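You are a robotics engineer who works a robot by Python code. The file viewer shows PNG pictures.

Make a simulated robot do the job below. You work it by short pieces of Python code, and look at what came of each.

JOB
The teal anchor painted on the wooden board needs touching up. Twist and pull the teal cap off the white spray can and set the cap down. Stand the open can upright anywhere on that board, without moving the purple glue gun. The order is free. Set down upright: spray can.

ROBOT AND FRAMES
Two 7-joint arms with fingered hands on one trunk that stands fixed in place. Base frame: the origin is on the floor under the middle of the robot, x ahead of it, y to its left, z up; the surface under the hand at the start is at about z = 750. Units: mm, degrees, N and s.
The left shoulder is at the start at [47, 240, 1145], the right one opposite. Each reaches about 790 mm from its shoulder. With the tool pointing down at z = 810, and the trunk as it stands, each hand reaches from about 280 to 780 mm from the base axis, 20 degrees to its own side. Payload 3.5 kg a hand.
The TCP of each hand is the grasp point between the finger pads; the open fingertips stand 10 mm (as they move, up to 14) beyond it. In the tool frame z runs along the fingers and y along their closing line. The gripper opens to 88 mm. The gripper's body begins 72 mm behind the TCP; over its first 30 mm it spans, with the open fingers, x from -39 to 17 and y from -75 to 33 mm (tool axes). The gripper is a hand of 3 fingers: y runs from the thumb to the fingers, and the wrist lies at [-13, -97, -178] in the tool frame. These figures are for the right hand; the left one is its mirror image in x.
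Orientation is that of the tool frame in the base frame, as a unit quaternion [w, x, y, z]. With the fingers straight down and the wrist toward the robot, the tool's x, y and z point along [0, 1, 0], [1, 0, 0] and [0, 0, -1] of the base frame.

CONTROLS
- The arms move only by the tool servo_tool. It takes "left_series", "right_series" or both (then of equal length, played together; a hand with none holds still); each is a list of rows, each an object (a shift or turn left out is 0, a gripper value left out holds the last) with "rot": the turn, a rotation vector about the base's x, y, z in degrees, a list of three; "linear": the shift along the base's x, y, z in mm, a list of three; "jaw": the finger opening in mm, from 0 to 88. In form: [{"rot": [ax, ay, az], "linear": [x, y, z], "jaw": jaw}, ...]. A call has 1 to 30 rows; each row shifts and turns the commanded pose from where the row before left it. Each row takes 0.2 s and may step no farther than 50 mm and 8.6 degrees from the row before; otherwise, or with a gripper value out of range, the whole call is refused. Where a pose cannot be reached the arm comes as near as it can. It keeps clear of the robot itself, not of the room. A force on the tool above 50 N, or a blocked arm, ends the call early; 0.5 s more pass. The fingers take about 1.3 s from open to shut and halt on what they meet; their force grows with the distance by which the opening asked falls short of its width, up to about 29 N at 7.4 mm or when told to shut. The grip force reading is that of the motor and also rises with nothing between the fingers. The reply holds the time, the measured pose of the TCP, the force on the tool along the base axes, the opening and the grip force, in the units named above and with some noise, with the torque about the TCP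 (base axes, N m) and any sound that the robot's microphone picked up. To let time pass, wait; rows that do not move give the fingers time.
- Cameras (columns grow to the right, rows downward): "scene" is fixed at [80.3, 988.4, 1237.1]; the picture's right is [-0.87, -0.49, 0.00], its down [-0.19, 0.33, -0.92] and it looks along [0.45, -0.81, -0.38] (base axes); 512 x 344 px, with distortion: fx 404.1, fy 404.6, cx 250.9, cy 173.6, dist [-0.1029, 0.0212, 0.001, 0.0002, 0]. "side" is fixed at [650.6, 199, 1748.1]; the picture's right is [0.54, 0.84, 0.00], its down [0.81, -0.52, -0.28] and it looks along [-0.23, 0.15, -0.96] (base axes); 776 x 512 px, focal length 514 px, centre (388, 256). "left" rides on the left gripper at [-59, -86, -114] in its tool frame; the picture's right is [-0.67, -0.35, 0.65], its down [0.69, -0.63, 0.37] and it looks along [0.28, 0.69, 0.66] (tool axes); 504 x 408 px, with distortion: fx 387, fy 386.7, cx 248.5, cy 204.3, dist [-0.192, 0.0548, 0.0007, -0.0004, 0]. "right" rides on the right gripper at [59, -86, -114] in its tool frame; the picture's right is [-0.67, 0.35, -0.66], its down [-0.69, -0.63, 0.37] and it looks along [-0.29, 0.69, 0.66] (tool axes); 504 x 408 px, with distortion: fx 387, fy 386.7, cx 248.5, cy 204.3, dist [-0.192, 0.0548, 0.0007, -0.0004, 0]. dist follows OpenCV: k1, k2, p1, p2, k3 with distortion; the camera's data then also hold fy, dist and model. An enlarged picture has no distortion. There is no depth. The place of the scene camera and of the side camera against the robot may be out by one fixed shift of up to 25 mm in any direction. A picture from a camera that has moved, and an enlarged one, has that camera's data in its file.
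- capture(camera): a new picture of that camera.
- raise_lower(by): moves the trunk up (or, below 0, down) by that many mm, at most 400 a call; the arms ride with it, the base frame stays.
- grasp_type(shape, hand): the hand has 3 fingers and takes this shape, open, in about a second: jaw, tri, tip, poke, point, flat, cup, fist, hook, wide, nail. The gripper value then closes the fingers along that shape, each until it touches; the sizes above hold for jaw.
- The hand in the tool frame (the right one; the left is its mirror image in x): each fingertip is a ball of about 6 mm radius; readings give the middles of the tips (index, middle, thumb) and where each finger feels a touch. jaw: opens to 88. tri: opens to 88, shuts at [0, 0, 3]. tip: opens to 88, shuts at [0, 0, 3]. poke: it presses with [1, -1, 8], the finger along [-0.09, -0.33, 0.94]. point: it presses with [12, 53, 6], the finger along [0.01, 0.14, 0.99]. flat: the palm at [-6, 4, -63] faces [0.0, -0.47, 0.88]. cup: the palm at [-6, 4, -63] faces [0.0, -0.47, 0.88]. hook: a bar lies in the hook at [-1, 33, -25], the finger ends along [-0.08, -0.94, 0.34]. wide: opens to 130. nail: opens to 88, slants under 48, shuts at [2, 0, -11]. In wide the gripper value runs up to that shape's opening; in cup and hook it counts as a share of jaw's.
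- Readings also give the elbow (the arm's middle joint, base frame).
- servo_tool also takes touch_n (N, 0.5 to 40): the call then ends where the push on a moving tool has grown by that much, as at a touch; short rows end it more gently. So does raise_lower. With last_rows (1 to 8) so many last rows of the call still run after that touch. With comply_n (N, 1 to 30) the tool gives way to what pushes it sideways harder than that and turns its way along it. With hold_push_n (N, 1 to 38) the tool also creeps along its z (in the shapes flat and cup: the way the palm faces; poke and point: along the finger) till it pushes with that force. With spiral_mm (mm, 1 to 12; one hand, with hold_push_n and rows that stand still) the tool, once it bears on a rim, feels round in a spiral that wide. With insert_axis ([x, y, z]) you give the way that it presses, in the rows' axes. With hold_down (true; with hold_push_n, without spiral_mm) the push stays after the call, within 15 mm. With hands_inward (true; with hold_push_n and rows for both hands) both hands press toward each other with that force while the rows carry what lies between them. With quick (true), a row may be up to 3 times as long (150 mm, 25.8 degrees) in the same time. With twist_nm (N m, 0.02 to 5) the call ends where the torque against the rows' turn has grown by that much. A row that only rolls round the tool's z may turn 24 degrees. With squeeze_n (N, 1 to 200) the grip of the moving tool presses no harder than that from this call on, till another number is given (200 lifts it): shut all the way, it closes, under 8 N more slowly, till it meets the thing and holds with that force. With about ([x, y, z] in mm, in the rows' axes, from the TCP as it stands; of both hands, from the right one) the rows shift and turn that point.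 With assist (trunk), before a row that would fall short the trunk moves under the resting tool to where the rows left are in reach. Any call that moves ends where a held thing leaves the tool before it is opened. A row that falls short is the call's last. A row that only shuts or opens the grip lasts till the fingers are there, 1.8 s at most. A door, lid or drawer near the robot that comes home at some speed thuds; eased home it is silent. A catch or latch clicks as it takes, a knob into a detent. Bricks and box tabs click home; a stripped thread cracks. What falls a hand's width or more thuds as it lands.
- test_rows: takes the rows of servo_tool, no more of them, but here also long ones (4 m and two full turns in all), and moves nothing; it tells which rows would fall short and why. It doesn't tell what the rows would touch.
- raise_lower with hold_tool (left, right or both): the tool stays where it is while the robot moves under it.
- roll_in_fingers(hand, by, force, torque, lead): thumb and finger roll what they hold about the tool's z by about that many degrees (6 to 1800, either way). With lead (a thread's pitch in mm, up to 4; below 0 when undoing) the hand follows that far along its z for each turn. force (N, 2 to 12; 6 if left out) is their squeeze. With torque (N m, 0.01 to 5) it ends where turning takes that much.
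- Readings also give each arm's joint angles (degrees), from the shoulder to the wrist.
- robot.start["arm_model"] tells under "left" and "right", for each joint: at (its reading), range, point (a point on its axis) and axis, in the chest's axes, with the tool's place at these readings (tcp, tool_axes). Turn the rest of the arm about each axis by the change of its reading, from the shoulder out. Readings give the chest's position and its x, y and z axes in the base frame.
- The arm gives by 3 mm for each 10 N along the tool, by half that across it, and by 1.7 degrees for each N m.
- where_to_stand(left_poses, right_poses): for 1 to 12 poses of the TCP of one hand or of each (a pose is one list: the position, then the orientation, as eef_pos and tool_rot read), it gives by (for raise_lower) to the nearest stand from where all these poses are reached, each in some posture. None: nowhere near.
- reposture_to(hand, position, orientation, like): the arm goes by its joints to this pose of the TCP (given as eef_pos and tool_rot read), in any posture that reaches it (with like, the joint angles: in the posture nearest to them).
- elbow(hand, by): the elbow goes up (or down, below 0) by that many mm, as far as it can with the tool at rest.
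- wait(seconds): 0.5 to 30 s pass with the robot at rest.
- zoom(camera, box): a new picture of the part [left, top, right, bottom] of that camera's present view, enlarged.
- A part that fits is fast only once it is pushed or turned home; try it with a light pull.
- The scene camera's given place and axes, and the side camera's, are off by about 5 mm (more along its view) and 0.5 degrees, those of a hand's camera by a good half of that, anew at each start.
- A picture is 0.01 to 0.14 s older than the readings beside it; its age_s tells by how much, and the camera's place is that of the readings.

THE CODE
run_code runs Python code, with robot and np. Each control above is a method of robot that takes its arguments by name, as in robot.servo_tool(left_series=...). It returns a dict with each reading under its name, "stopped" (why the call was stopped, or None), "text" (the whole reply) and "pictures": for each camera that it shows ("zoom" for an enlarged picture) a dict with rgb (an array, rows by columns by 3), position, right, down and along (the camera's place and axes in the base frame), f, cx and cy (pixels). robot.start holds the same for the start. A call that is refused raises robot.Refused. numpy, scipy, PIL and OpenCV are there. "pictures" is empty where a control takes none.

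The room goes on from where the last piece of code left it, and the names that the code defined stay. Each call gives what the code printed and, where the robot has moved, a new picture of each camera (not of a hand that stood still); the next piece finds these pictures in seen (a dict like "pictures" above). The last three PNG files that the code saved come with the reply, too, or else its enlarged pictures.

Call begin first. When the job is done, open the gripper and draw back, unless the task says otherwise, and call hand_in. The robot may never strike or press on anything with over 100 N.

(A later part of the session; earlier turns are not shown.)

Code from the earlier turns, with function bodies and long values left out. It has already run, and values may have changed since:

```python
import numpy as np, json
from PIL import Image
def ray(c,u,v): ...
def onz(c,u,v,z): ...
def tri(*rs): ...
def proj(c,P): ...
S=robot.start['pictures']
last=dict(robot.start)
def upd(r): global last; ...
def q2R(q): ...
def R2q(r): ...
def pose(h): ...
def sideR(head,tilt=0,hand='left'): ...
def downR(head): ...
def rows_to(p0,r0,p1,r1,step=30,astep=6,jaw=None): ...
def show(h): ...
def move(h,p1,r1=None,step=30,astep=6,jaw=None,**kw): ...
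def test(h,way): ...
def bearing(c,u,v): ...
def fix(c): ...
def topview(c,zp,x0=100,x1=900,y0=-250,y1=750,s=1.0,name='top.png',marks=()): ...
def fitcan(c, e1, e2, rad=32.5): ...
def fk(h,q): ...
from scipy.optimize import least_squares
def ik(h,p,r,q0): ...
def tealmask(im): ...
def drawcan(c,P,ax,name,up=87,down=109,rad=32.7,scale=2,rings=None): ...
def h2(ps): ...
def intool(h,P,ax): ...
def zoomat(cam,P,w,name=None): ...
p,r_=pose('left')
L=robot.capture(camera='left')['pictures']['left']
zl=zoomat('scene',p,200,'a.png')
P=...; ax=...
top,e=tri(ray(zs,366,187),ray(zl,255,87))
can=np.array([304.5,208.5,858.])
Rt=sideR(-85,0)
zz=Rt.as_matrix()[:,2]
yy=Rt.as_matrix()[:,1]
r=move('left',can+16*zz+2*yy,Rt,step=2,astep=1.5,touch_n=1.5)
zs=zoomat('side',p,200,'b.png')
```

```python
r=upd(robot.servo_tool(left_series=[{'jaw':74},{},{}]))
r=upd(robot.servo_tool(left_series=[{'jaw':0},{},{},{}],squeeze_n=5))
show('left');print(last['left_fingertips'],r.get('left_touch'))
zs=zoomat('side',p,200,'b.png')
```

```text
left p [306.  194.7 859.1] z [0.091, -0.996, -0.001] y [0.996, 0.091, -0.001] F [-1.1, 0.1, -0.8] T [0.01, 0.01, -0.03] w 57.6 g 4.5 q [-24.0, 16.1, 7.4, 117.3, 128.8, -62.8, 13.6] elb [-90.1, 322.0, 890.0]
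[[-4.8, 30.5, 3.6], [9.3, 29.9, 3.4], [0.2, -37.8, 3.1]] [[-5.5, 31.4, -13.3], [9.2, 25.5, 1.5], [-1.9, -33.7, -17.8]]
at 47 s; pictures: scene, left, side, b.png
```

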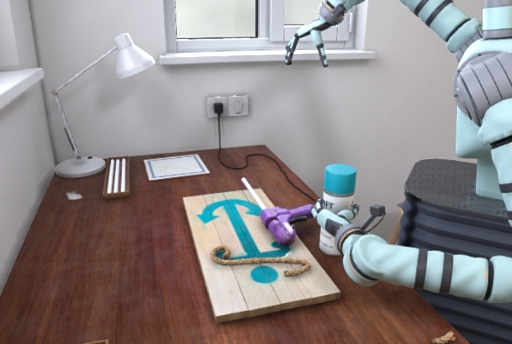

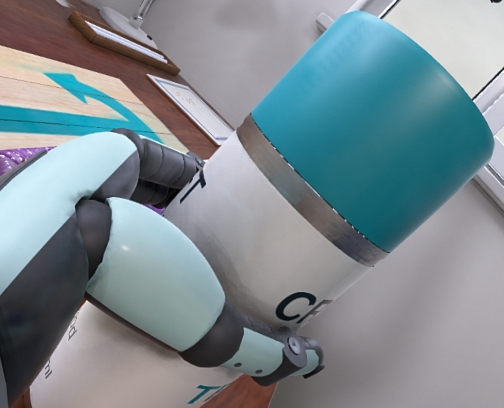

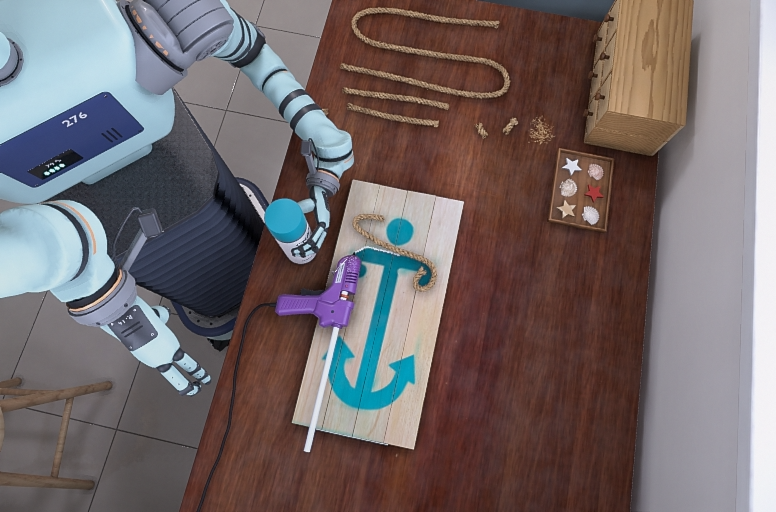

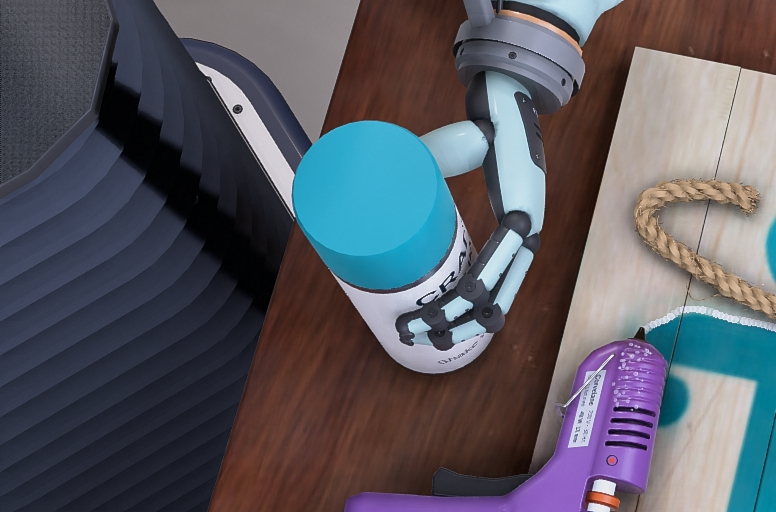

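```python
r=upd(robot.servo_tool(left_series=[{'jaw':0},{},{},{},{},{}],squeeze_n=200))
show('left');print(last['left_fingertips'],r.get('left_touch'))
cap=np.array([304,209.5,944.])
test('right',[(cap+[0,0,90],downR(20)),(cap+[0,0,-25],downR(20)),(cap+[0,0,-25],downR(80)),(cap+[0,0,60],downR(80))])
r=move('right',cap+[0,0,80],downR(20),step=20,astep=4)
print(r['text'])
zl=zoomat('scene',cap,200,'a.png');zs=zoomat('side',cap,200,'b.png')
```

```text
left p [306.4 193.8 859. ] z [0.091, -0.996, -0.001] y [0.996, 0.091, -0.003] F [-0.2, -1.9, 0.3] T [-0.04, 0.02, 0.0] w 48.9 g 29.4 q [-24.0, 16.0, 7.3, 117.3, 128.7, -62.7, 13.6] elb [-90.7, 323.5, 889.1]
[[-5.2, 30.0, 2.4], [9.0, 29.7, 2.4], [0.3, -33.0, 2.5]] [[-6.5, 28.8, -2.6], [8.9, 26.7, 2.6], [-0.8, -34.4, -18.2]]
every row is in reach
right fingertips at the last pose, as now bent (base frame): [[306.0, 259.0, 1004.0], [320.0, 257.0, 1003.0], [294.0, 160.0, 1005.0]]
right p [ 301.6  210.  1023.8] z [0.004, -0.001, -1.0] y [0.94, 0.341, 0.004] F [-0.7, 0.4, 0.1] T [0.0, 0.01, 0.01] w 87.4 g 0.0 q [123.9, 4.8, -78.5, 100.4, -140.2, 100.8, -105.3] elb [324.5, -94.7, 1265.6]
time_s: 52.2
left_eef_pos: [306.9, 194.0, 859.3]
left_tool_rot: [0.522, 0.477, 0.523, -0.477]
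left_wrist_force: [2.2, -0.7, 2.7]
left_wrist_torque: [0.02, -0.01, -0.01]
left_gripper_width: 48.7
left_finger_force: 28.9
left_shape: jaw
left_fingertips: [[-6.1, 30.1, 3.3], [8.3, 29.9, 3.0], [0.3, -33.0, 2.5]]
left_touch: [[-6.0, 29.2, -2.9], [7.6, 27.0, 1.4], [-0.2, -32.8, -17.7]]
left_joint angles: [-23.9, 15.8, 7.5, 117.5, 128.4, -63.0, 14.0]
left_elbow: [-87.3, 320.9, 884.7]
right_eef_pos: [301.6, 210.0, 1023.8]
right_tool_rot: [0.002, 0.574, 0.819, 0.001]
right_wrist_force: [-0.7, 0.4, 0.1]
right_wrist_torque: [0.0, 0.01, 0.01]
right_gripper_width: 87.4
right_finger_force: 0.0
right_shape: jaw
right_fingertips: [[5.2, 49.3, 2.1], [-9.4, 49.3, 2.8], [-0.4, -50.3, -0.1]]
right_joint angles: [123.9, 4.8, -78.5, 100.4, -140.2, 100.8, -105.3]
right_elbow: [324.5, -94.7, 1265.6]
right joints allow a turn about the tool's z of: [0.0, -70.0]
trunk travel left (down, up): [-225.0, 229.0]
chest position: [13.8, 0.7, 1148.7]
chest axes: [[0.99, -0.0002, -0.1412], [0.0, 1.0, -0.0015], [0.1412, 0.0015, 0.99]]
at 52 s; pictures: scene, right, left, side, a.png, b.png
```

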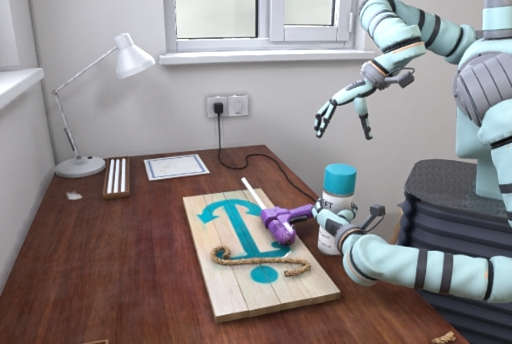

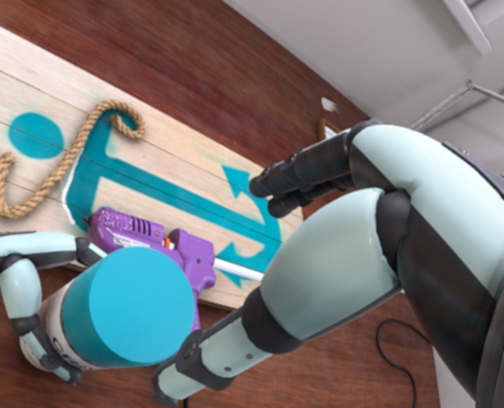

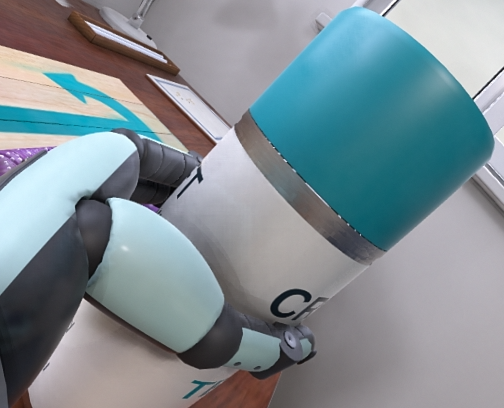

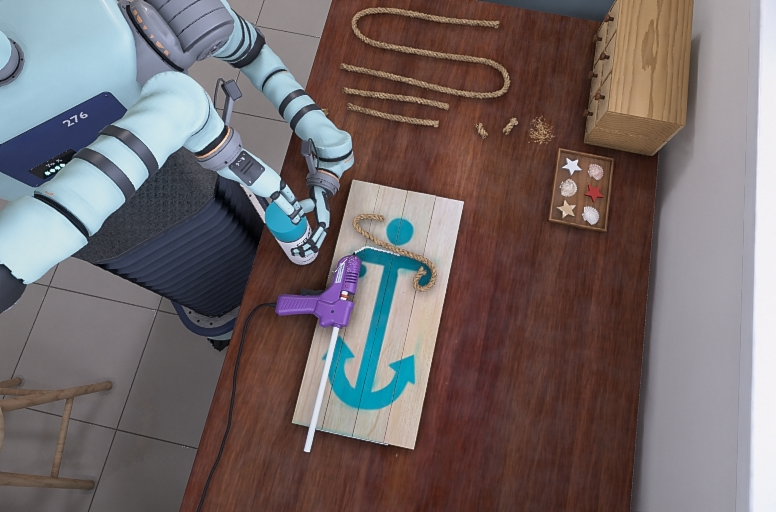

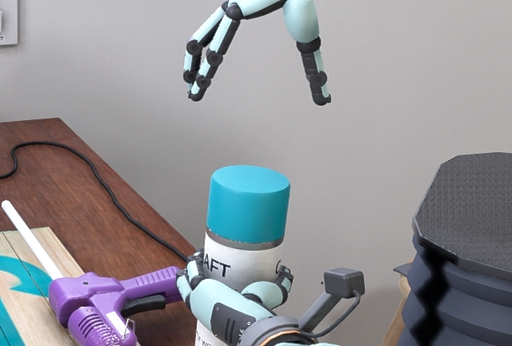

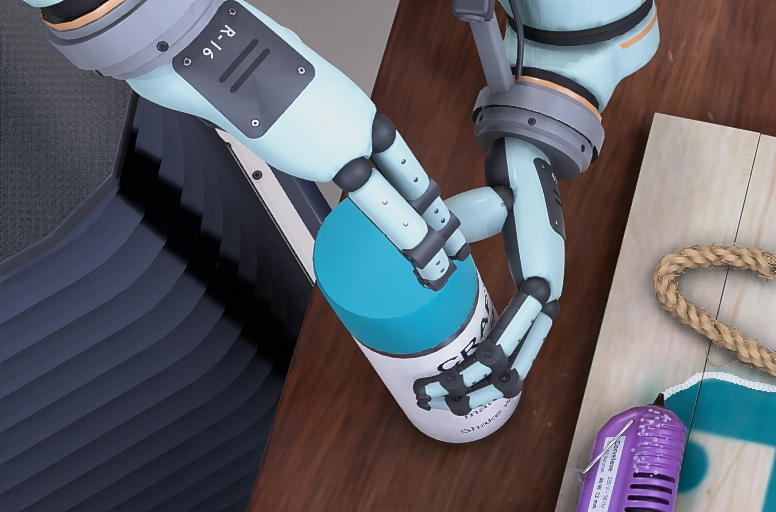

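```python
zr=robot.zoom(camera='right',box=[10,220,230,398])['pictures']['zoom']
Image.fromarray(zr['rgb']).save('a.png')
m=tealmask(zr['rgb'])
drawcan(zr,np.array([304,209.5,943.]),np.array([0,0,1.]),'b.png',rad=31.5,rings=[0,-45])
```

```text
at 52 s; pictures: a.png, b.png
```

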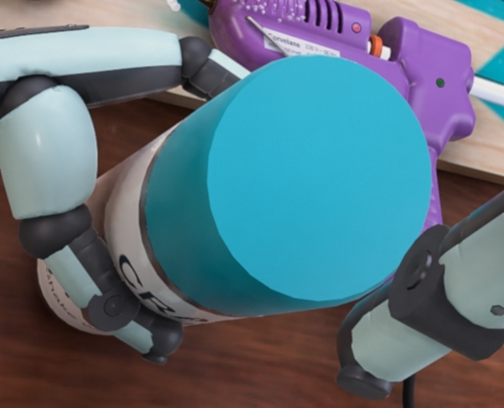

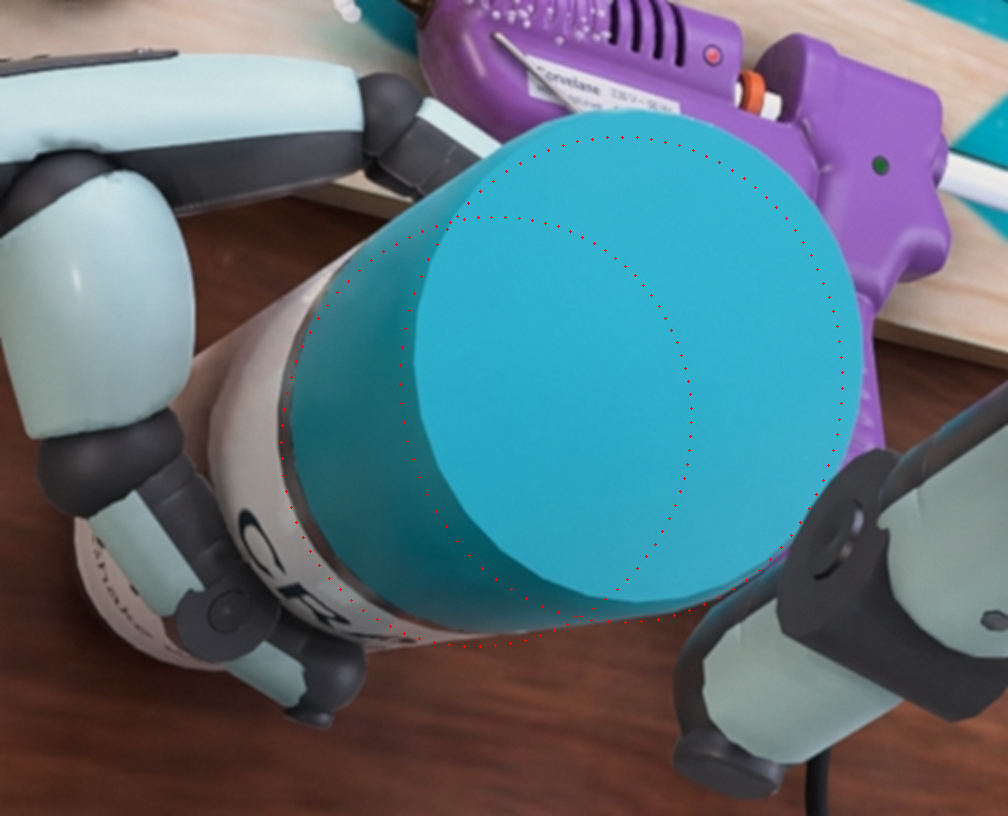

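```python
ps=h2([(415,350),(430,262),(470,190),(540,130),(640,110),(740,140),(820,215),(862,340),(845,460),(640,601),(540,575),(460,490)])
for zt in (942,944,946):
    Q=np.array([onz(zr,*p_,zt)[:2] for p_ in ps])
    s=least_squares(lambda x:np.linalg.norm(Q-x[:2],axis=1)-x[2],[304,209,31]);print(zt,s.x,np.round(np.abs(s.fun).max(),2))
cap=np.array([306.5,209.5,944.])
move('right',cap+[0,0,20],downR(20),step=10)
r=move('right',cap+[0,0,-24],downR(20),step=4,touch_n=2.5)
zl=zoomat('scene',cap,150,'a.png')
```

```text
942 [308.7 210.5  32.7] 0.52
944 [307.6 210.8  32.4] 0.52
946 [306.5 211.   32.1] 0.51
right p [305.6 209.5 966.4] z [-0.003, 0.002, -1.0] y [0.94, 0.341, -0.002] F [-0.7, 0.3, 0.3] T [0.01, -0.01, 0.03] w 87.4 g 0.0 q [120.1, 1.9, -85.7, 100.7, -143.3, 94.8, -97.9] elb [330.3, -85.5, 1242.2]
right p [306.4 208.1 919.6] z [-0.001, -0.004, -1.0] y [0.94, 0.341, -0.002] F [0.0, -0.5, 0.2] T [-0.01, 0.06, -0.01] w 87.9 g 0.2 q [116.5, -1.5, -91.0, 98.9, -146.8, 92.1, -94.1] elb [328.2, -77.3, 1214.2]
at 57 s; pictures: scene, right, side, a.png
```

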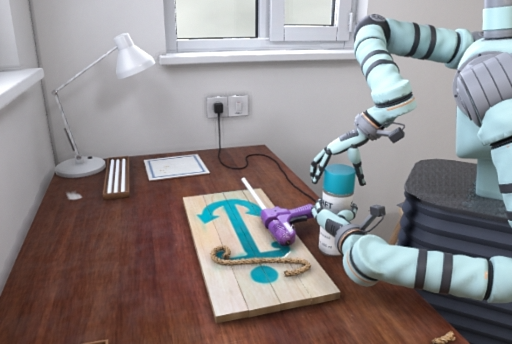

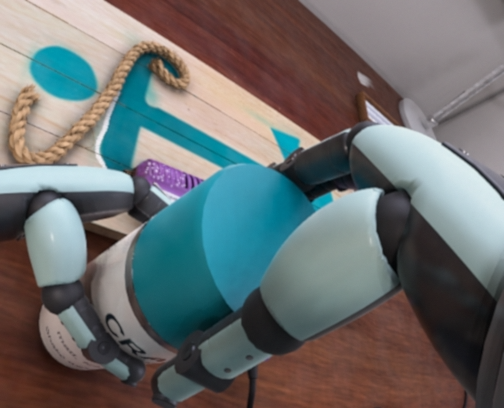

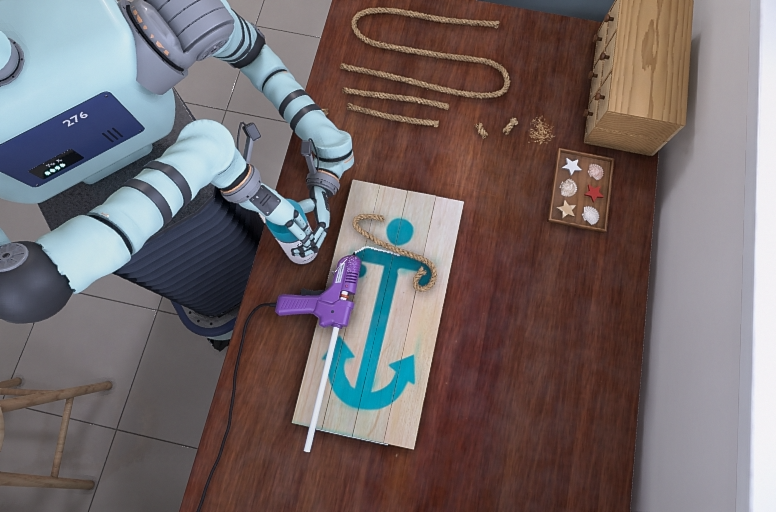

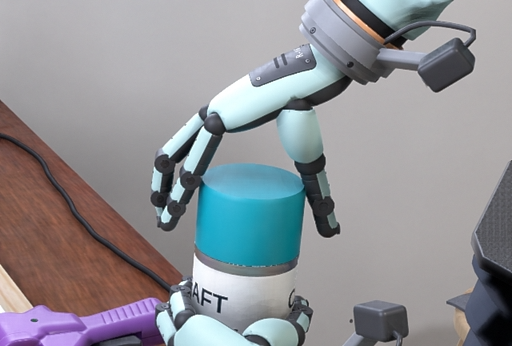

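```python
r=move('right',[307,210.5,922],downR(20),step=2)
r=upd(robot.servo_tool(right_series=[{'jaw':74},{},{}]))
r=upd(robot.servo_tool(right_series=[{'jaw':0},{},{},{}],squeeze_n=6))
def brief(r):
    for h in('left','right'):
        print(h[0],'p',r[h+'_eef_pos'],'F',r.get(h+'_mean force',r[h+'_wrist_force']),'T',r[h+'_wrist_torque'],'w',r[h+'_gripper_width'],'g',r[h+'_finger_force'],'touch',r.get(h+'_touch'))
    ex={k:v for k,v in r.items() if 'sound' in k or 'heard' in k}
    if ex or r['stopped']:print(ex,r['stopped'])
brief(r)
r=upd(robot.servo_tool(right_series=[{'jaw':0},{},{},{},{}],squeeze_n=200))
brief(r);print(r['right_fingertips'])
zl=zoomat('scene',cap,150,'a.png')
```

```text
right p [308.4 210.9 920.5] z [0.004, 0.009, -1.0] y [0.939, 0.343, 0.007] F [-0.4, -0.1, -0.3] T [0.04, 0.01, -0.01] w 81.9 g 0.1 q [116.5, -1.5, -90.9, 98.7, -147.1, 91.7, -93.8] elb [328.2, -77.3, 1214.2]
l p [306.9, 192.9, 858.3] F [2.1, 0.25, 0.44] T [-0.02, 0.15, -0.02] w 47.7 g 28.9 touch [[-6.2, 30.2, -4.4], [7.4, 26.6, 1.7], [-1.1, -33.4, -19.1]]
r p [308.4, 210.6, 921.8] F [-2.32, -0.74, 0.76] T [0.05, -0.15, 0.01] w 61.6 g 6.1 touch [[4.1, 28.9, 3.1], [-9.5, 28.7, 3.7], [2.2, -36.5, -23.0]]
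l p [307.1, 193.0, 858.3] F [3.29, 0.31, 0.72] T [-0.03, 0.16, -0.09] w 47.7 g 29.1 touch [[-6.9, 32.1, -15.2], [8.5, 26.9, 1.2], [-0.4, -32.2, -8.3]]
r p [308.3, 210.7, 922.2] F [-2.88, -0.16, 1.22] T [0.08, -0.21, 0.04] w 60.5 g 28.9 touch [[4.8, 30.3, 2.8], [-9.5, 28.1, 2.3], [1.5, -35.1, -22.2]]
[[5.2, 32.4, 3.8], [-9.4, 32.4, 2.8], [0.0, -38.7, 3.0]]
at 62 s; pictures: scene, right, side, a.png
```

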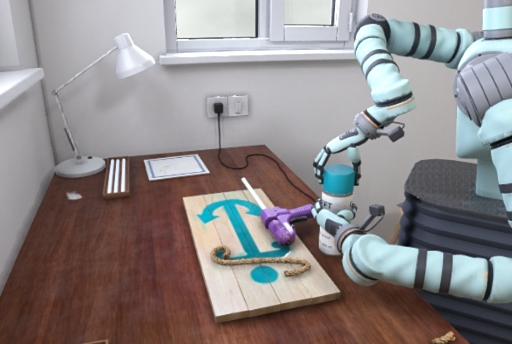

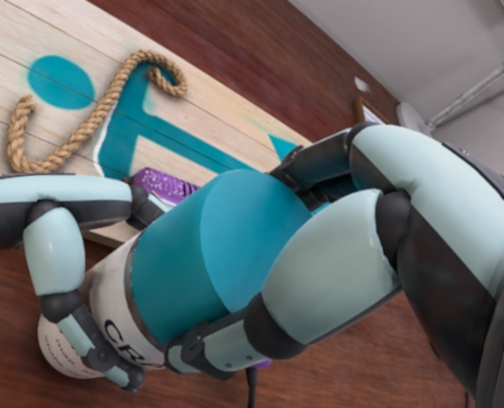

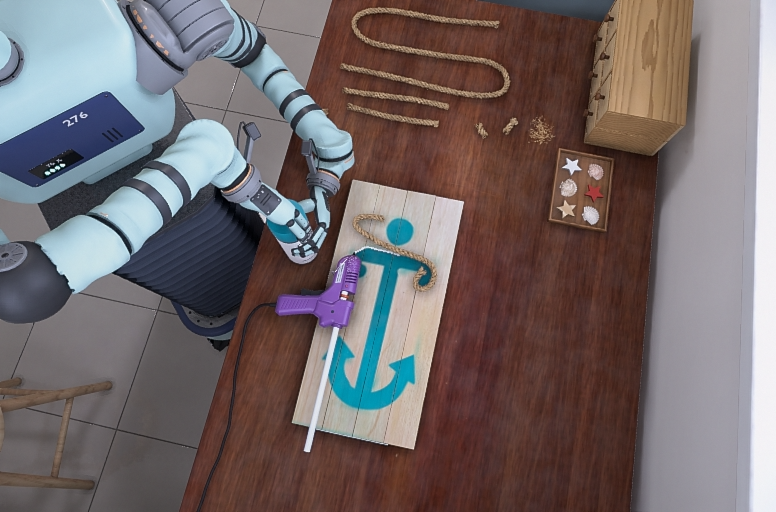

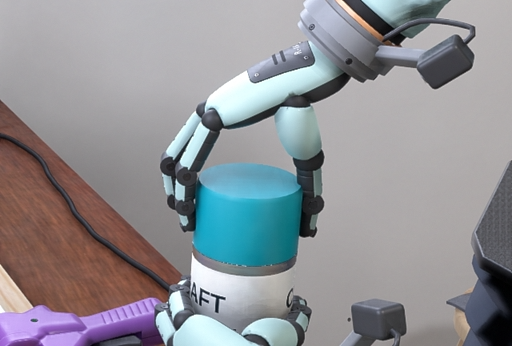

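```python
def capaxis():
    p,r_=pose('right');return r_.apply([-0.5,-3,0]).tolist()
for i in range(4):
    r=upd(robot.servo_tool(right_series=[{'rot':[0,0,2.5],'linear':[0,0,0.25]}]*2,about=capaxis(),twist_nm=1.2))
    y_=pose('right')[1].as_matrix()[:,1];print('head',round(np.degrees(np.arctan2(y_[1],y_[0])),1));brief(r)
    if r['stopped']:break
print(r['text'])
zl=zoomat('scene',cap,150,'a.png')
Image.fromarray(robot.capture(camera='left')['pictures']['left']['rgb']).save('b.png')
```

```text
head 24.5
l p [307.2, 192.8, 858.3] F [3.2, -0.6, 1.2] T [-0.01, 0.16, 0.13] w 47.7 g 28.9 touch [[-6.5, 32.7, -16.2], [7.9, 26.9, 1.6], [-0.6, -32.7, -17.5]]
r p [308.4, 210.1, 922.1] F [-2.0, -0.7, 1.9] T [-0.02, -0.19, -0.21] w 60.2 g 29.5 touch [[3.8, 29.7, 2.5], [-8.6, 28.2, 3.2], [1.5, -35.2, -22.8]]
head 29.1
l p [307.4, 193.0, 858.4] F [2.6, 0.2, 1.8] T [-0.04, 0.13, 0.35] w 47.7 g 28.9 touch [[-6.4, 28.9, -3.6], [8.4, 27.6, 1.8], [-0.1, -33.2, -18.0]]
r p [308.1, 210.9, 922.2] F [-1.1, -1.8, -0.2] T [0.0, -0.29, -0.48] w 60.2 g 29.2 touch [[4.0, 29.9, 2.7], [-9.8, 27.8, 3.6], [2.6, -35.5, -23.3]]
head 34.6
l p [306.8, 192.4, 858.3] F [1.7, -1.2, 1.1] T [0.0, 0.13, -0.03] w 47.5 g 28.9 touch [[-5.9, 30.0, -4.2], [9.7, 27.3, 1.8], [-0.4, -32.7, -19.4]]
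r p [308.3, 211.8, 923.6] F [-2.7, 1.6, 0.7] T [0.02, 0.05, 0.0] w 60.4 g 29.4 touch [[5.6, 29.0, 4.4], [-8.1, 28.6, 4.0], [-2.8, -34.8, 3.2]]
{'heard': 'pop'} None
head 39.9
l p [306.8, 193.0, 858.3] F [0.5, -1.3, 1.2] T [-0.02, 0.03, 0.01] w 47.5 g 28.9 touch [[-6.1, 29.1, -4.0], [8.9, 26.9, 1.8], [-0.1, -32.5, -19.3]]
r p [307.9, 211.6, 924.0] F [-0.9, 1.4, 0.8] T [0.05, 0.0, -0.02] w 61.0 g 29.4 touch [[5.0, 29.9, 3.3], [-8.1, 28.6, 3.7], [-1.8, -35.4, 2.8]]
time_s: 65.4
left_eef_pos: [306.8, 193.0, 858.3]
left_tool_rot: [0.521, 0.476, 0.523, -0.477]
left_wrist_force: [0.5, -1.3, 1.2]
left_wrist_torque: [-0.02, 0.03, 0.01]
left_gripper_width: 47.5
left_finger_force: 28.9
left_shape: jaw
left_fingertips: [[-4.9, 30.0, 2.9], [8.2, 28.7, 3.1], [-0.1, -31.8, 1.8]]
left_touch: [[-6.1, 29.1, -4.0], [8.9, 26.9, 1.8], [-0.1, -32.5, -19.3]]
left_joint angles: [-24.0, 15.8, 7.4, 117.5, 128.2, -62.8, 14.0]
left_elbow: [-87.9, 322.0, 889.5]
right_eef_pos: [307.9, 211.6, 924.0]
right_tool_rot: [0.0, 0.423, 0.906, 0.002]
right_wrist_force: [-0.9, 1.4, 0.8]
right_wrist_torque: [0.05, 0.0, -0.02]
right_gripper_width: 61.0
right_finger_force: 29.4
right_shape: jaw
right_fingertips: [[5.3, 31.3, 4.2], [-8.0, 32.0, 3.9], [-2.6, -38.8, 3.3]]
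right_touch: [[5.0, 29.9, 3.3], [-8.1, 28.6, 3.7], [-1.8, -35.4, 2.8]]
right_joint angles: [113.8, 4.2, -91.1, 103.2, -146.7, 77.4, -105.0]
right_elbow: [346.7, -109.0, 1214.3]
right joints allow a turn about the tool's z of: [20.0, -50.0]
trunk travel left (down, up): [-225.0, 229.0]
chest position: [13.8, 0.6, 1148.8]
chest axes: [[0.99, -0.0002, -0.1411], [0.0, 1.0, -0.0014], [0.1411, 0.0014, 0.99]]
at 65 s; pictures: scene, right, side, a.png, b.png
```

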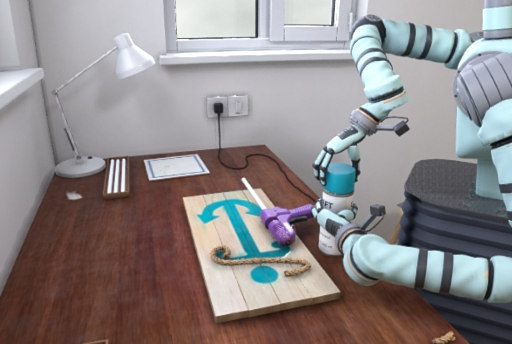

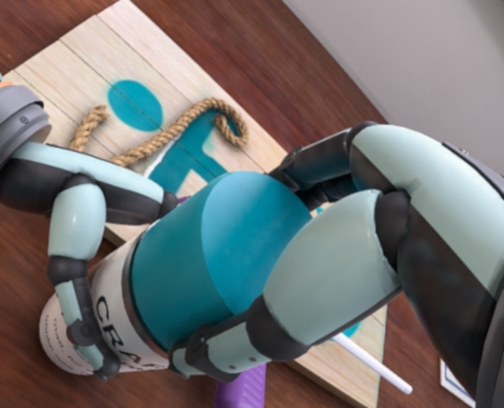

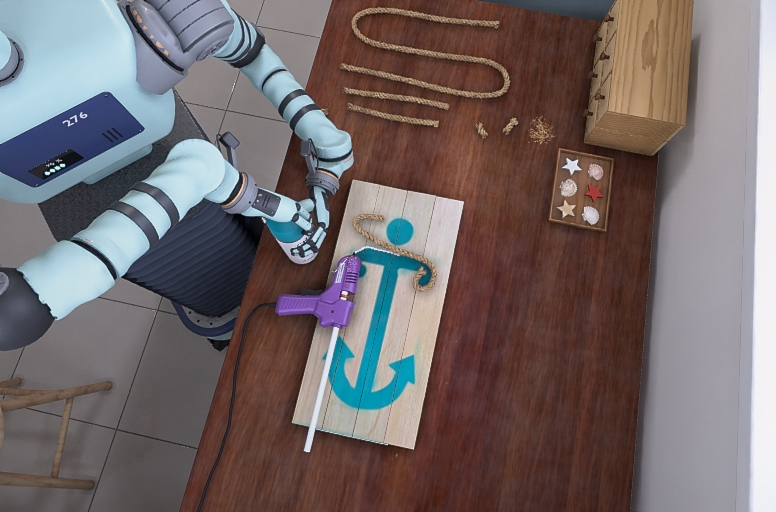

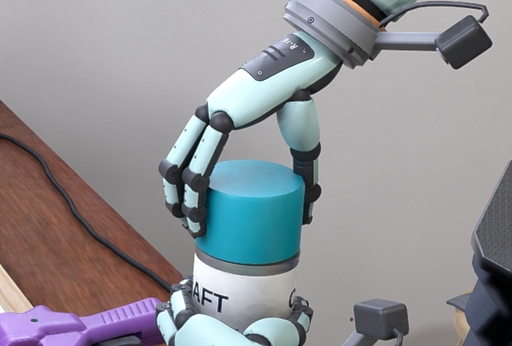

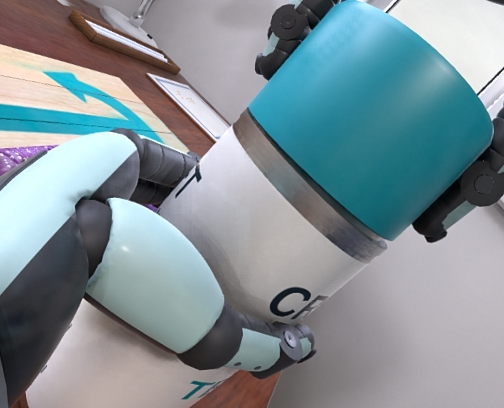

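```python
r=upd(robot.servo_tool(right_series=[{'linear':[0,0,2]}]*5,touch_n=12));brief(r)
if not r['stopped']:
    r=upd(robot.servo_tool(right_series=[{'linear':[0,0,4]}]*14,touch_n=8));brief(r)
zl=zoomat('scene',cap,150,'a.png')
Image.fromarray(robot.capture(camera='left')['pictures']['left']['rgb']).save('b.png')
```

```text
l p [306.8, 193.5, 858.2] F [-0.3, -1.4, 1.2] T [-0.01, 0.09, -0.01] w 47.5 g 29.0 touch [[-5.5, 28.6, -4.2], [8.5, 27.0, 2.5], [0.1, -33.1, -18.5]]
r p [308.8, 210.1, 932.5] F [-0.4, 0.0, 0.8] T [0.0, 0.0, 0.0] w 60.6 g 29.0 touch [[3.8, 28.5, 3.3], [-8.4, 28.2, 4.4], [-1.3, -36.3, 3.6]]
l p [306.8, 193.5, 858.2] F [0.2, -1.6, 0.8] T [-0.01, 0.05, 0.02] w 47.3 g 28.8 touch [[-7.5, 32.9, -15.9], [8.8, 26.8, 1.5], [-0.6, -33.6, -19.6]]
r p [307.1, 211.8, 990.8] F [-0.7, -0.1, 0.3] T [-0.05, 0.0, 0.04] w 60.4 g 29.0 touch [[3.8, 28.5, 2.5], [-7.9, 27.6, 4.2], [0.1, -36.8, 3.0]]
at 70 s; pictures: scene, right, side, a.png, b.png
```

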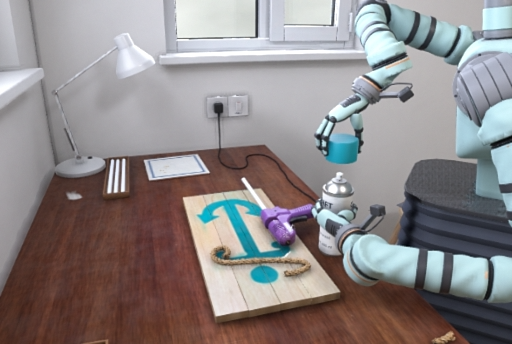

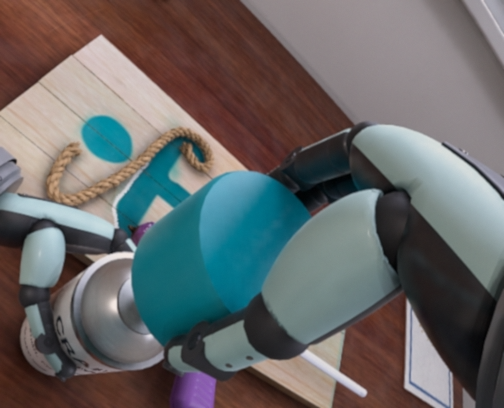

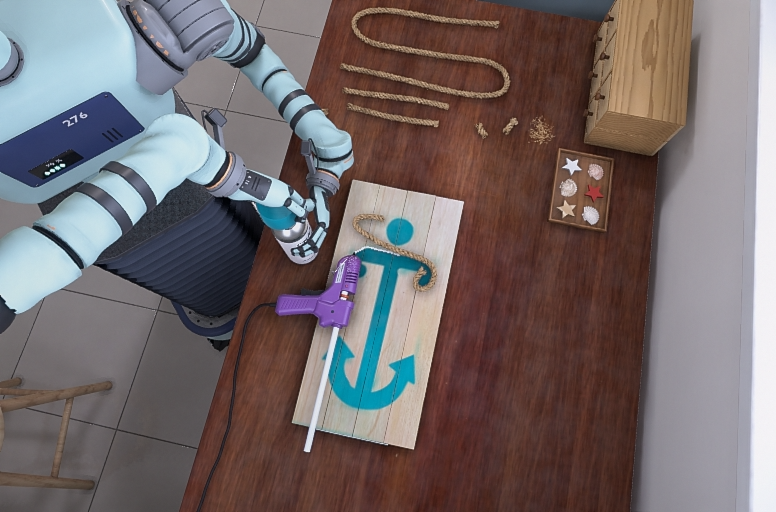

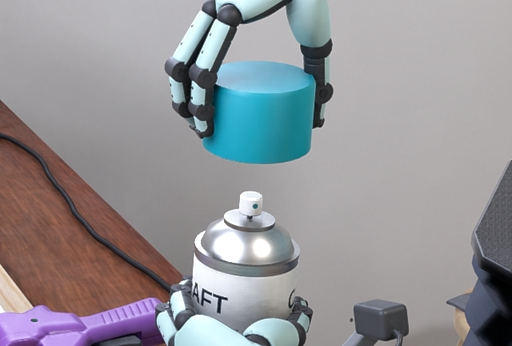

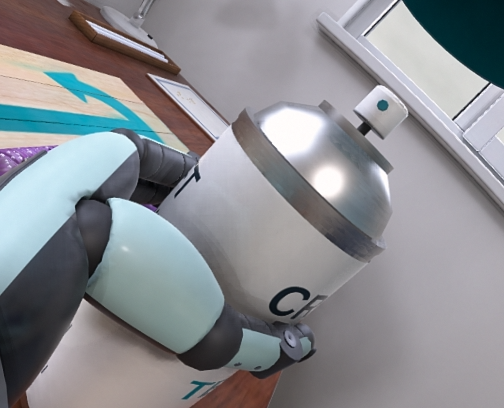

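```python
p,r_=pose('right')
way=[(p+[0,0,15],r_),([420,60,1000],downR(20)),([640,-65,900],downR(10)),([640,-65,768],downR(10))]
test('right',way)
for w in way[:3]:
    r=move('right',*w,step=20,astep=4)
    if r['stopped']:break
brief(r)
topview(fix(robot.capture(camera='side')['pictures']['side']),750,x0=300,x1=850,y0=-250,y1=450,s=1.3,marks=[(640,-65),(545,310)])
```

```text
every row is in reach
right fingertips at the last pose, as now bent (base frame): [[672.0, -55.0, 763.0], [673.0, -69.0, 763.0], [603.0, -72.0, 764.0]]
right p [ 308.5  211.5 1005.6] z [-0.001, 0.003, -1.0] y [0.767, 0.642, 0.001] F [0.3, -0.1, -0.4] T [-0.02, 0.03, 0.03] w 60.7 g 29.0 q [121.6, 10.0, -82.4, 104.6, -136.0, 80.8, -112.7] elb [338.3, -117.5, 1261.4]
right p [418.8  59.5 998.1] z [0.004, -0.001, -1.0] y [0.939, 0.344, 0.004] F [-0.1, -0.5, -0.1] T [-0.03, 0.01, -0.01] w 60.9 g 29.5 q [114.8, 35.4, -90.0, 117.2, -139.8, 82.6, -108.3] elb [358.3, -258.3, 1264.1]
right p [642.6 -66.8 900.2] z [-0.002, 0.004, -1.0] y [0.985, 0.173, -0.001] F [-0.1, 0.1, 0.2] T [0.0, 0.0, 0.03] w 60.9 g 29.1 q [96.3, 38.4, -94.7, 76.0, -130.1, 55.9, -131.0] elb [369.2, -301.9, 1172.1]
l p [307.0, 194.4, 858.5] F [0.9, -0.7, 0.6] T [-0.08, -0.08, 0.01] w 47.3 g 28.3 touch [[-6.6, 32.9, -15.8], [8.2, 26.4, 0.5], [-1.0, -32.8, -19.0]]
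r p [642.6, -66.8, 900.2] F [-0.1, 0.1, 0.2] T [0.0, 0.0, 0.03] w 60.9 g 29.1 touch [[3.9, 29.2, 2.9], [-8.7, 27.4, 3.7], [-0.9, -35.4, 3.0]]
at 76 s; pictures: scene, right, side, top.png
```

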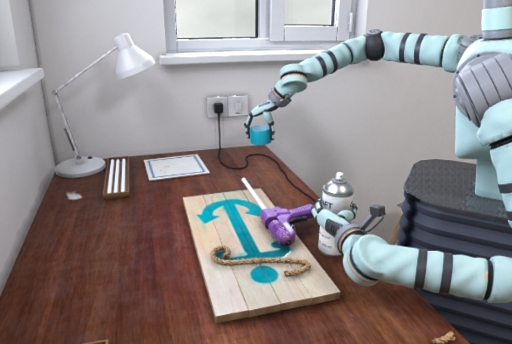

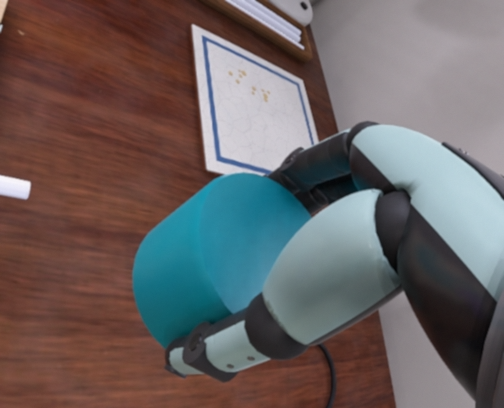

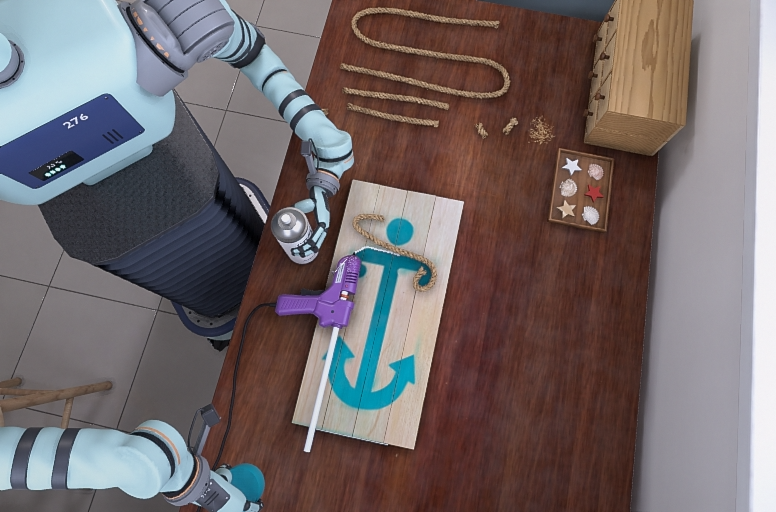

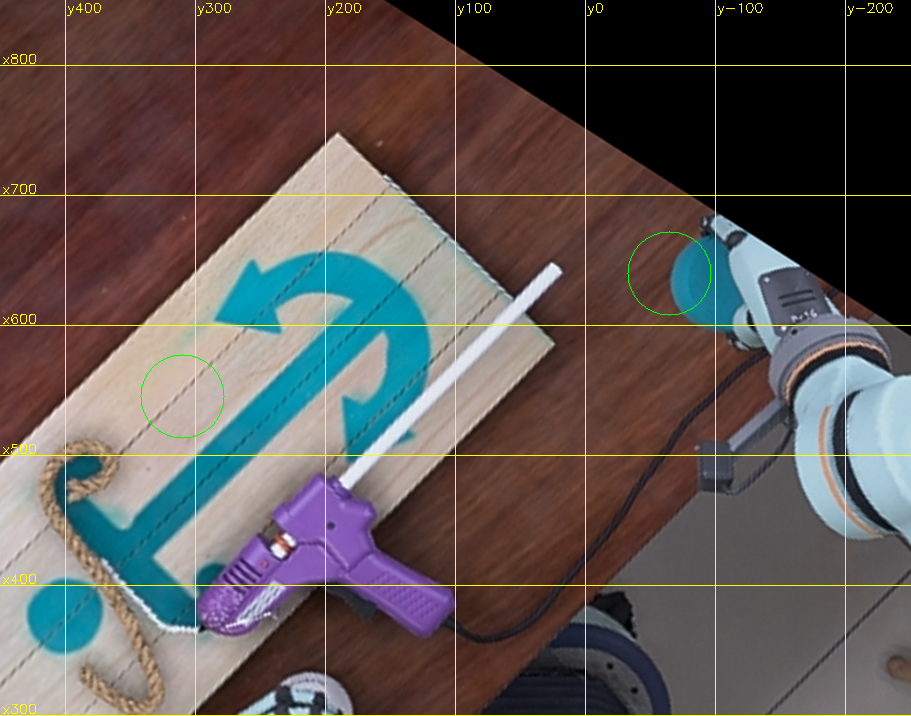

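```python
cord=np.array([onz(fix(S['scene']),*p_,753) for p_ in [(219,155),(222,165),(232,168),(245,165),(250,156),(262,155),(275,162),(290,183)]]+[onz(seen['right'],*p_,753) for p_ in [(322,347),(332,375),(330,405)]])
print(cord,np.linalg.norm(cord[:,:2]-[640,-65],axis=1))
if np.linalg.norm(cord[:,:2]-[640,-65],axis=1).min()>65:
    r=move('right',[640,-65,790],downR(10),step=12)
    r=upd(robot.servo_tool(right_series=[{'linear':[0,0,-2]}]*14,touch_n=2.5));brief(r)
    zl=zoomat('scene',[640,-65,790],100,'a.png')
```

```text
[[ 870.8 -173.7  753. ]
 [ 805.5  -93.9  753. ]
 [ 760.8  -87.   753. ]
 [ 736.7 -132.6  753. ]
 [ 766.4 -219.9  753. ]
 [ 733.4 -250.8  753. ]
 [ 659.9 -209.2  753. ]
 [ 538.9  -67.8  753. ]
 [ 792.8 -248.8  753. ]
 [ 778.8 -276.6  753. ]
 [ 751.1 -289.7  753. ]] [255.1 168.  122.8 118.  200.  208.  145.5 101.1 239.  253.  250.6]
right p [639.4 -64.3 790. ] z [-0.0, 0.003, -1.0] y [0.985, 0.173, 0.0] F [0.0, -0.6, -0.4] T [0.01, 0.03, 0.03] w 60.9 g 28.8 q [84.2, 29.8, -95.3, 65.1, -139.2, 47.6, -124.8] elb [368.2, -280.6, 1100.3]
l p [306.9, 194.5, 858.5] F [0.7, 1.2, -0.6] T [-0.02, 0.05, 0.02] w 47.5 g 28.8 touch [[-6.7, 32.4, -16.5], [9.7, 25.4, 0.5], [-1.1, -32.9, -19.1]]
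r p [638.9, -63.5, 770.0] F [0.0, 0.2, 0.3] T [0.02, -0.03, -0.03] w 60.8 g 29.4 touch [[3.9, 29.3, 3.3], [-9.3, 27.8, 4.4], [-0.4, -36.1, 2.5]]
{} stopped in row 13 (right hand): the force on the tool changed by as much as was asked; the commanded pose now lies on the row's line, as far along as the tool got
at 82 s; pictures: scene, right, side, a.png
```

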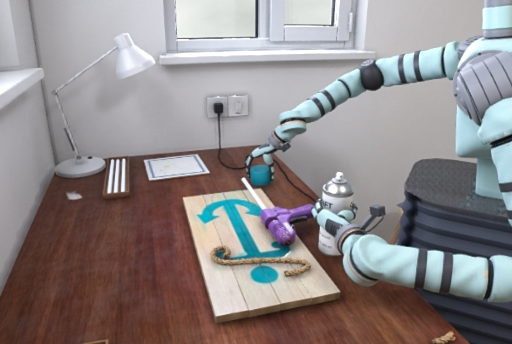

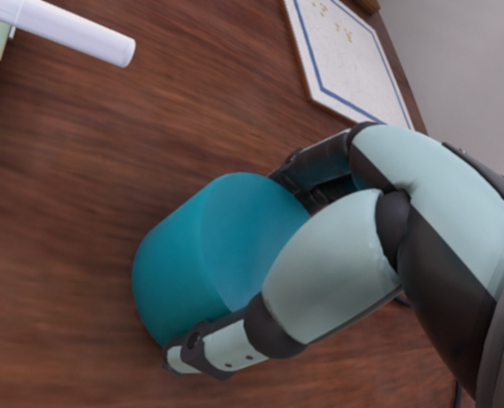

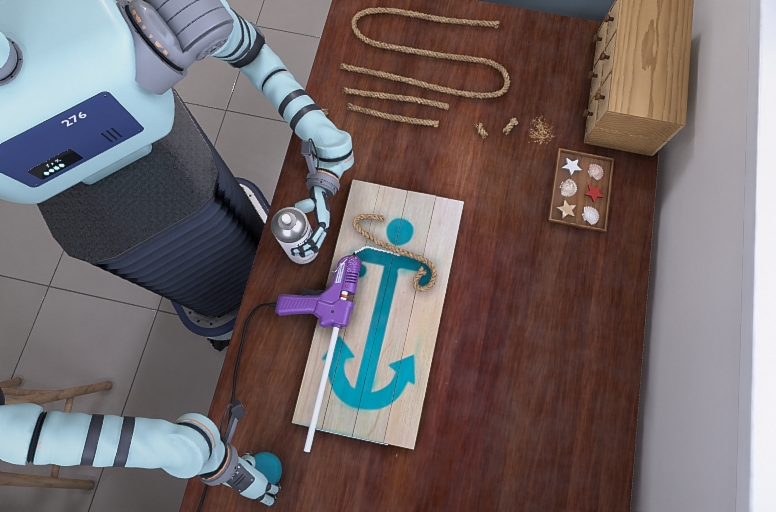

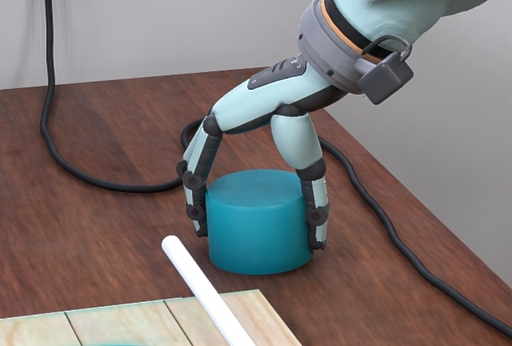

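```python
r=upd(robot.servo_tool(right_series=[{'linear':[0,0,-0.5]},{}]));brief(r)
r=upd(robot.servo_tool(right_series=[{'jaw':j} for j in (62,66,70,74,79,84,88)]+[{},{}]));brief(r)
p,r_=pose('right')
r=move('right',p+[-2,0,50],r_,step=8)
r=move('right',[520,-160,1020],downR(0),step=25)
zl=zoomat('scene',[640,-65,790],100,'a.png')
Rb=sideR(-45)
p,r_=pose('left')
way=[([p[0],p[1],965],r_),([420,270,965],sideR(-65)),([548,292,965],Rb),([548,292,876],Rb),(np.array([548,292,880])-90*Rb.as_matrix()[:,2],Rb),(np.array([548,292,1030])-90*Rb.as_matrix()[:,2],Rb)]
test('left',way)
```

```text
l p [306.9, 194.5, 858.5] F [0.6, 0.1, -0.1] T [-0.02, 0.02, -0.03] w 47.5 g 29.2 touch [[-7.1, 33.1, -16.6], [7.9, 26.4, 1.0], [-0.6, -33.4, -19.4]]
r p [638.5, -63.8, 769.8] F [1.6, -0.7, 1.4] T [0.01, -0.06, 0.0] w 60.4 g 28.7 touch [[4.6, 29.6, 3.6], [-9.2, 27.3, 4.1], [0.1, -36.3, 3.4]]
l p [306.9, 194.4, 858.6] F [0.42, 0.25, 0.03] T [-0.06, 0.06, 0.0] w 47.5 g 29.4 touch [[-7.2, 32.6, -16.4], [9.5, 25.7, 1.1], [0.3, -32.5, -18.3]]
r p [638.8, -62.8, 769.7] F [0.06, -0.09, 0.22] T [0.01, -0.04, 0.0] w 82.3 g 0.0 touch None
right p [635.7 -64.5 819.3] z [-0.002, 0.004, -1.0] y [0.985, 0.173, -0.001] F [-0.4, 0.0, 0.3] T [0.0, 0.0, 0.03] w 82.5 g 0.1 q [87.5, 32.7, -95.6, 70.2, -138.2, 50.3, -124.7] elb [369.1, -286.3, 1118.5]
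right p [ 522.8 -158.4 1019.4] z [-0.001, -0.01, -1.0] y [1.0, 0.003, -0.001] F [0.2, 1.2, 1.0] T [0.0, 0.0, 0.03] w 82.5 g 0.0 q [109.8, 67.8, -95.3, 116.9, -134.2, 75.8, -120.2] elb [293.7, -415.7, 1269.9]
every row is in reach
left fingertips at the last pose, as now bent (base frame): [[507.0, 374.0, 1035.0], [506.0, 373.0, 1021.0], [463.0, 330.0, 1030.0]]
at 95 s; pictures: scene, right, side, a.png
```

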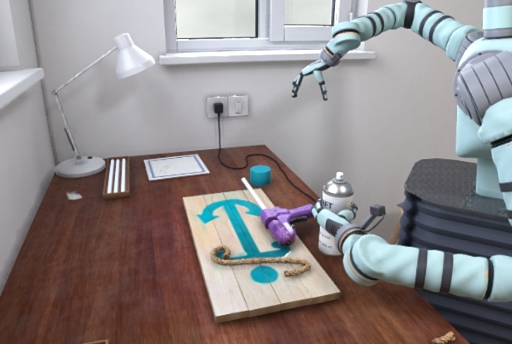

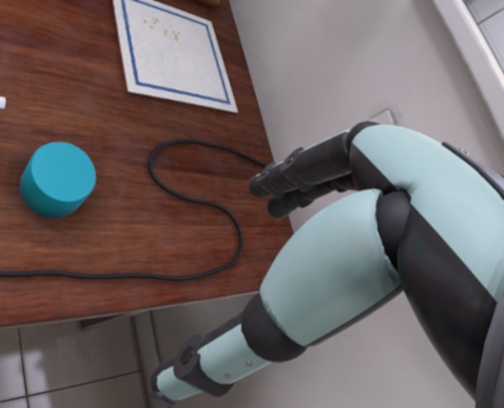

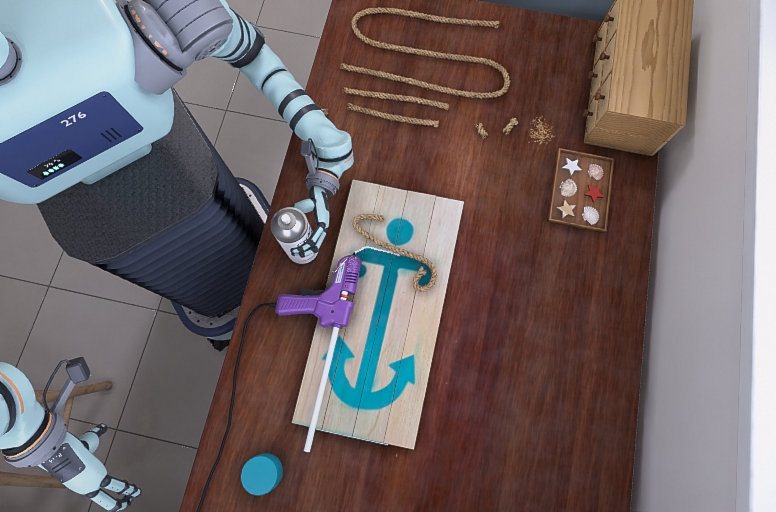

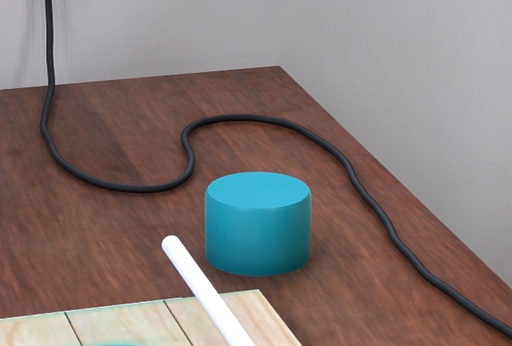

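```python
Rb=sideR(-55);zb=Rb.as_matrix()[:,2]
tg=np.array([540,303,0.])+15*zb
p,r_=pose('left')
r=move('left',p+[0,0,20],sideR(-85),step=5);brief(r)
r=move('left',[p[0],p[1],975],sideR(-85),step=15)
for w in [([420,270,975],sideR(-68)),([tg[0],tg[1],975],Rb),([tg[0],tg[1],915],Rb)]:
    if r['stopped']:break
    r=move('left',*w,step=15,astep=3)
brief(r)
L=robot.capture(camera='left')['pictures']['left']
Image.fromarray(L['rgb']).resize((1008,816),Image.LANCZOS).save('l1.png')
p,_=pose('left')
zl=zoomat('scene',p-[40,0,40],220,'a.png');zs=zoomat('side',p-[0,0,40],240,'b.png')
```

```text
left p [305.1 192.7 878.5] z [0.092, -0.996, -0.0] y [0.996, 0.092, -0.002] F [-0.4, 0.1, -3.9] T [-0.09, 0.02, 0.03] w 47.5 g 28.9 q [-24.6, 17.4, 7.7, 121.0, 127.4, -60.9, 16.8] elb [-92.9, 327.2, 893.9]
l p [305.1, 192.7, 878.5] F [-0.4, 0.1, -3.9] T [-0.09, 0.02, 0.03] w 47.5 g 28.9 touch [[-6.9, 33.3, -15.9], [8.6, 26.1, 1.7], [-0.2, -32.8, -19.3]]
r p [523.1, -158.3, 1019.4] F [0.5, 1.1, -0.1] T [-0.03, -0.01, 0.0] w 82.5 g 0.1 touch None
left p [307.7 192.8 974.2] z [0.083, -0.997, 0.005] y [0.997, 0.083, 0.001] F [-0.9, 0.3, -3.3] T [-0.08, 0.0, -0.02] w 46.5 g 29.0 q [-24.6, 26.6, 12.1, 137.1, 120.8, -51.9, 35.1] elb [-86.6, 376.2, 912.4]
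left p [419.6 271.3 976. ] z [0.368, -0.93, -0.002] y [0.93, 0.368, 0.0] F [-0.5, 0.0, -3.7] T [-0.04, -0.01, 0.03] w 46.4 g 29.0 q [-10.9, 29.3, 15.9, 125.0, 105.0, -39.8, 45.7] elb [-12.3, 394.8, 893.2]
left p [549.8 290.5 975. ] z [0.576, -0.817, -0.001] y [0.817, 0.576, -0.002] F [0.1, 0.1, -3.3] T [-0.03, -0.04, -0.01] w 45.9 g 28.4 q [9.2, 24.1, 12.2, 109.7, 73.0, -33.9, 63.5] elb [93.9, 366.3, 872.8]
left p [547.2 290.7 915.3] z [0.579, -0.815, -0.006] y [0.815, 0.579, 0.002] F [0.6, 0.1, -3.1] T [-0.05, -0.06, -0.01] w 46.0 g 28.7 q [6.6, 23.6, 8.4, 101.8, 87.6, -25.9, 41.2] elb [78.2, 364.4, 870.5]
l p [547.2, 290.7, 915.3] F [0.6, 0.1, -3.1] T [-0.05, -0.06, -0.01] w 46.0 g 28.7 touch [[-7.1, 32.7, -16.7], [9.2, 25.6, 0.9], [0.2, -33.0, -21.2]]
r p [523.2, -158.7, 1018.4] F [-0.9, -0.6, -0.7] T [-0.01, -0.02, -0.01] w 82.5 g 0.1 touch None
at 104 s; pictures: scene, left, side, l1.png, a.png, b.png
```

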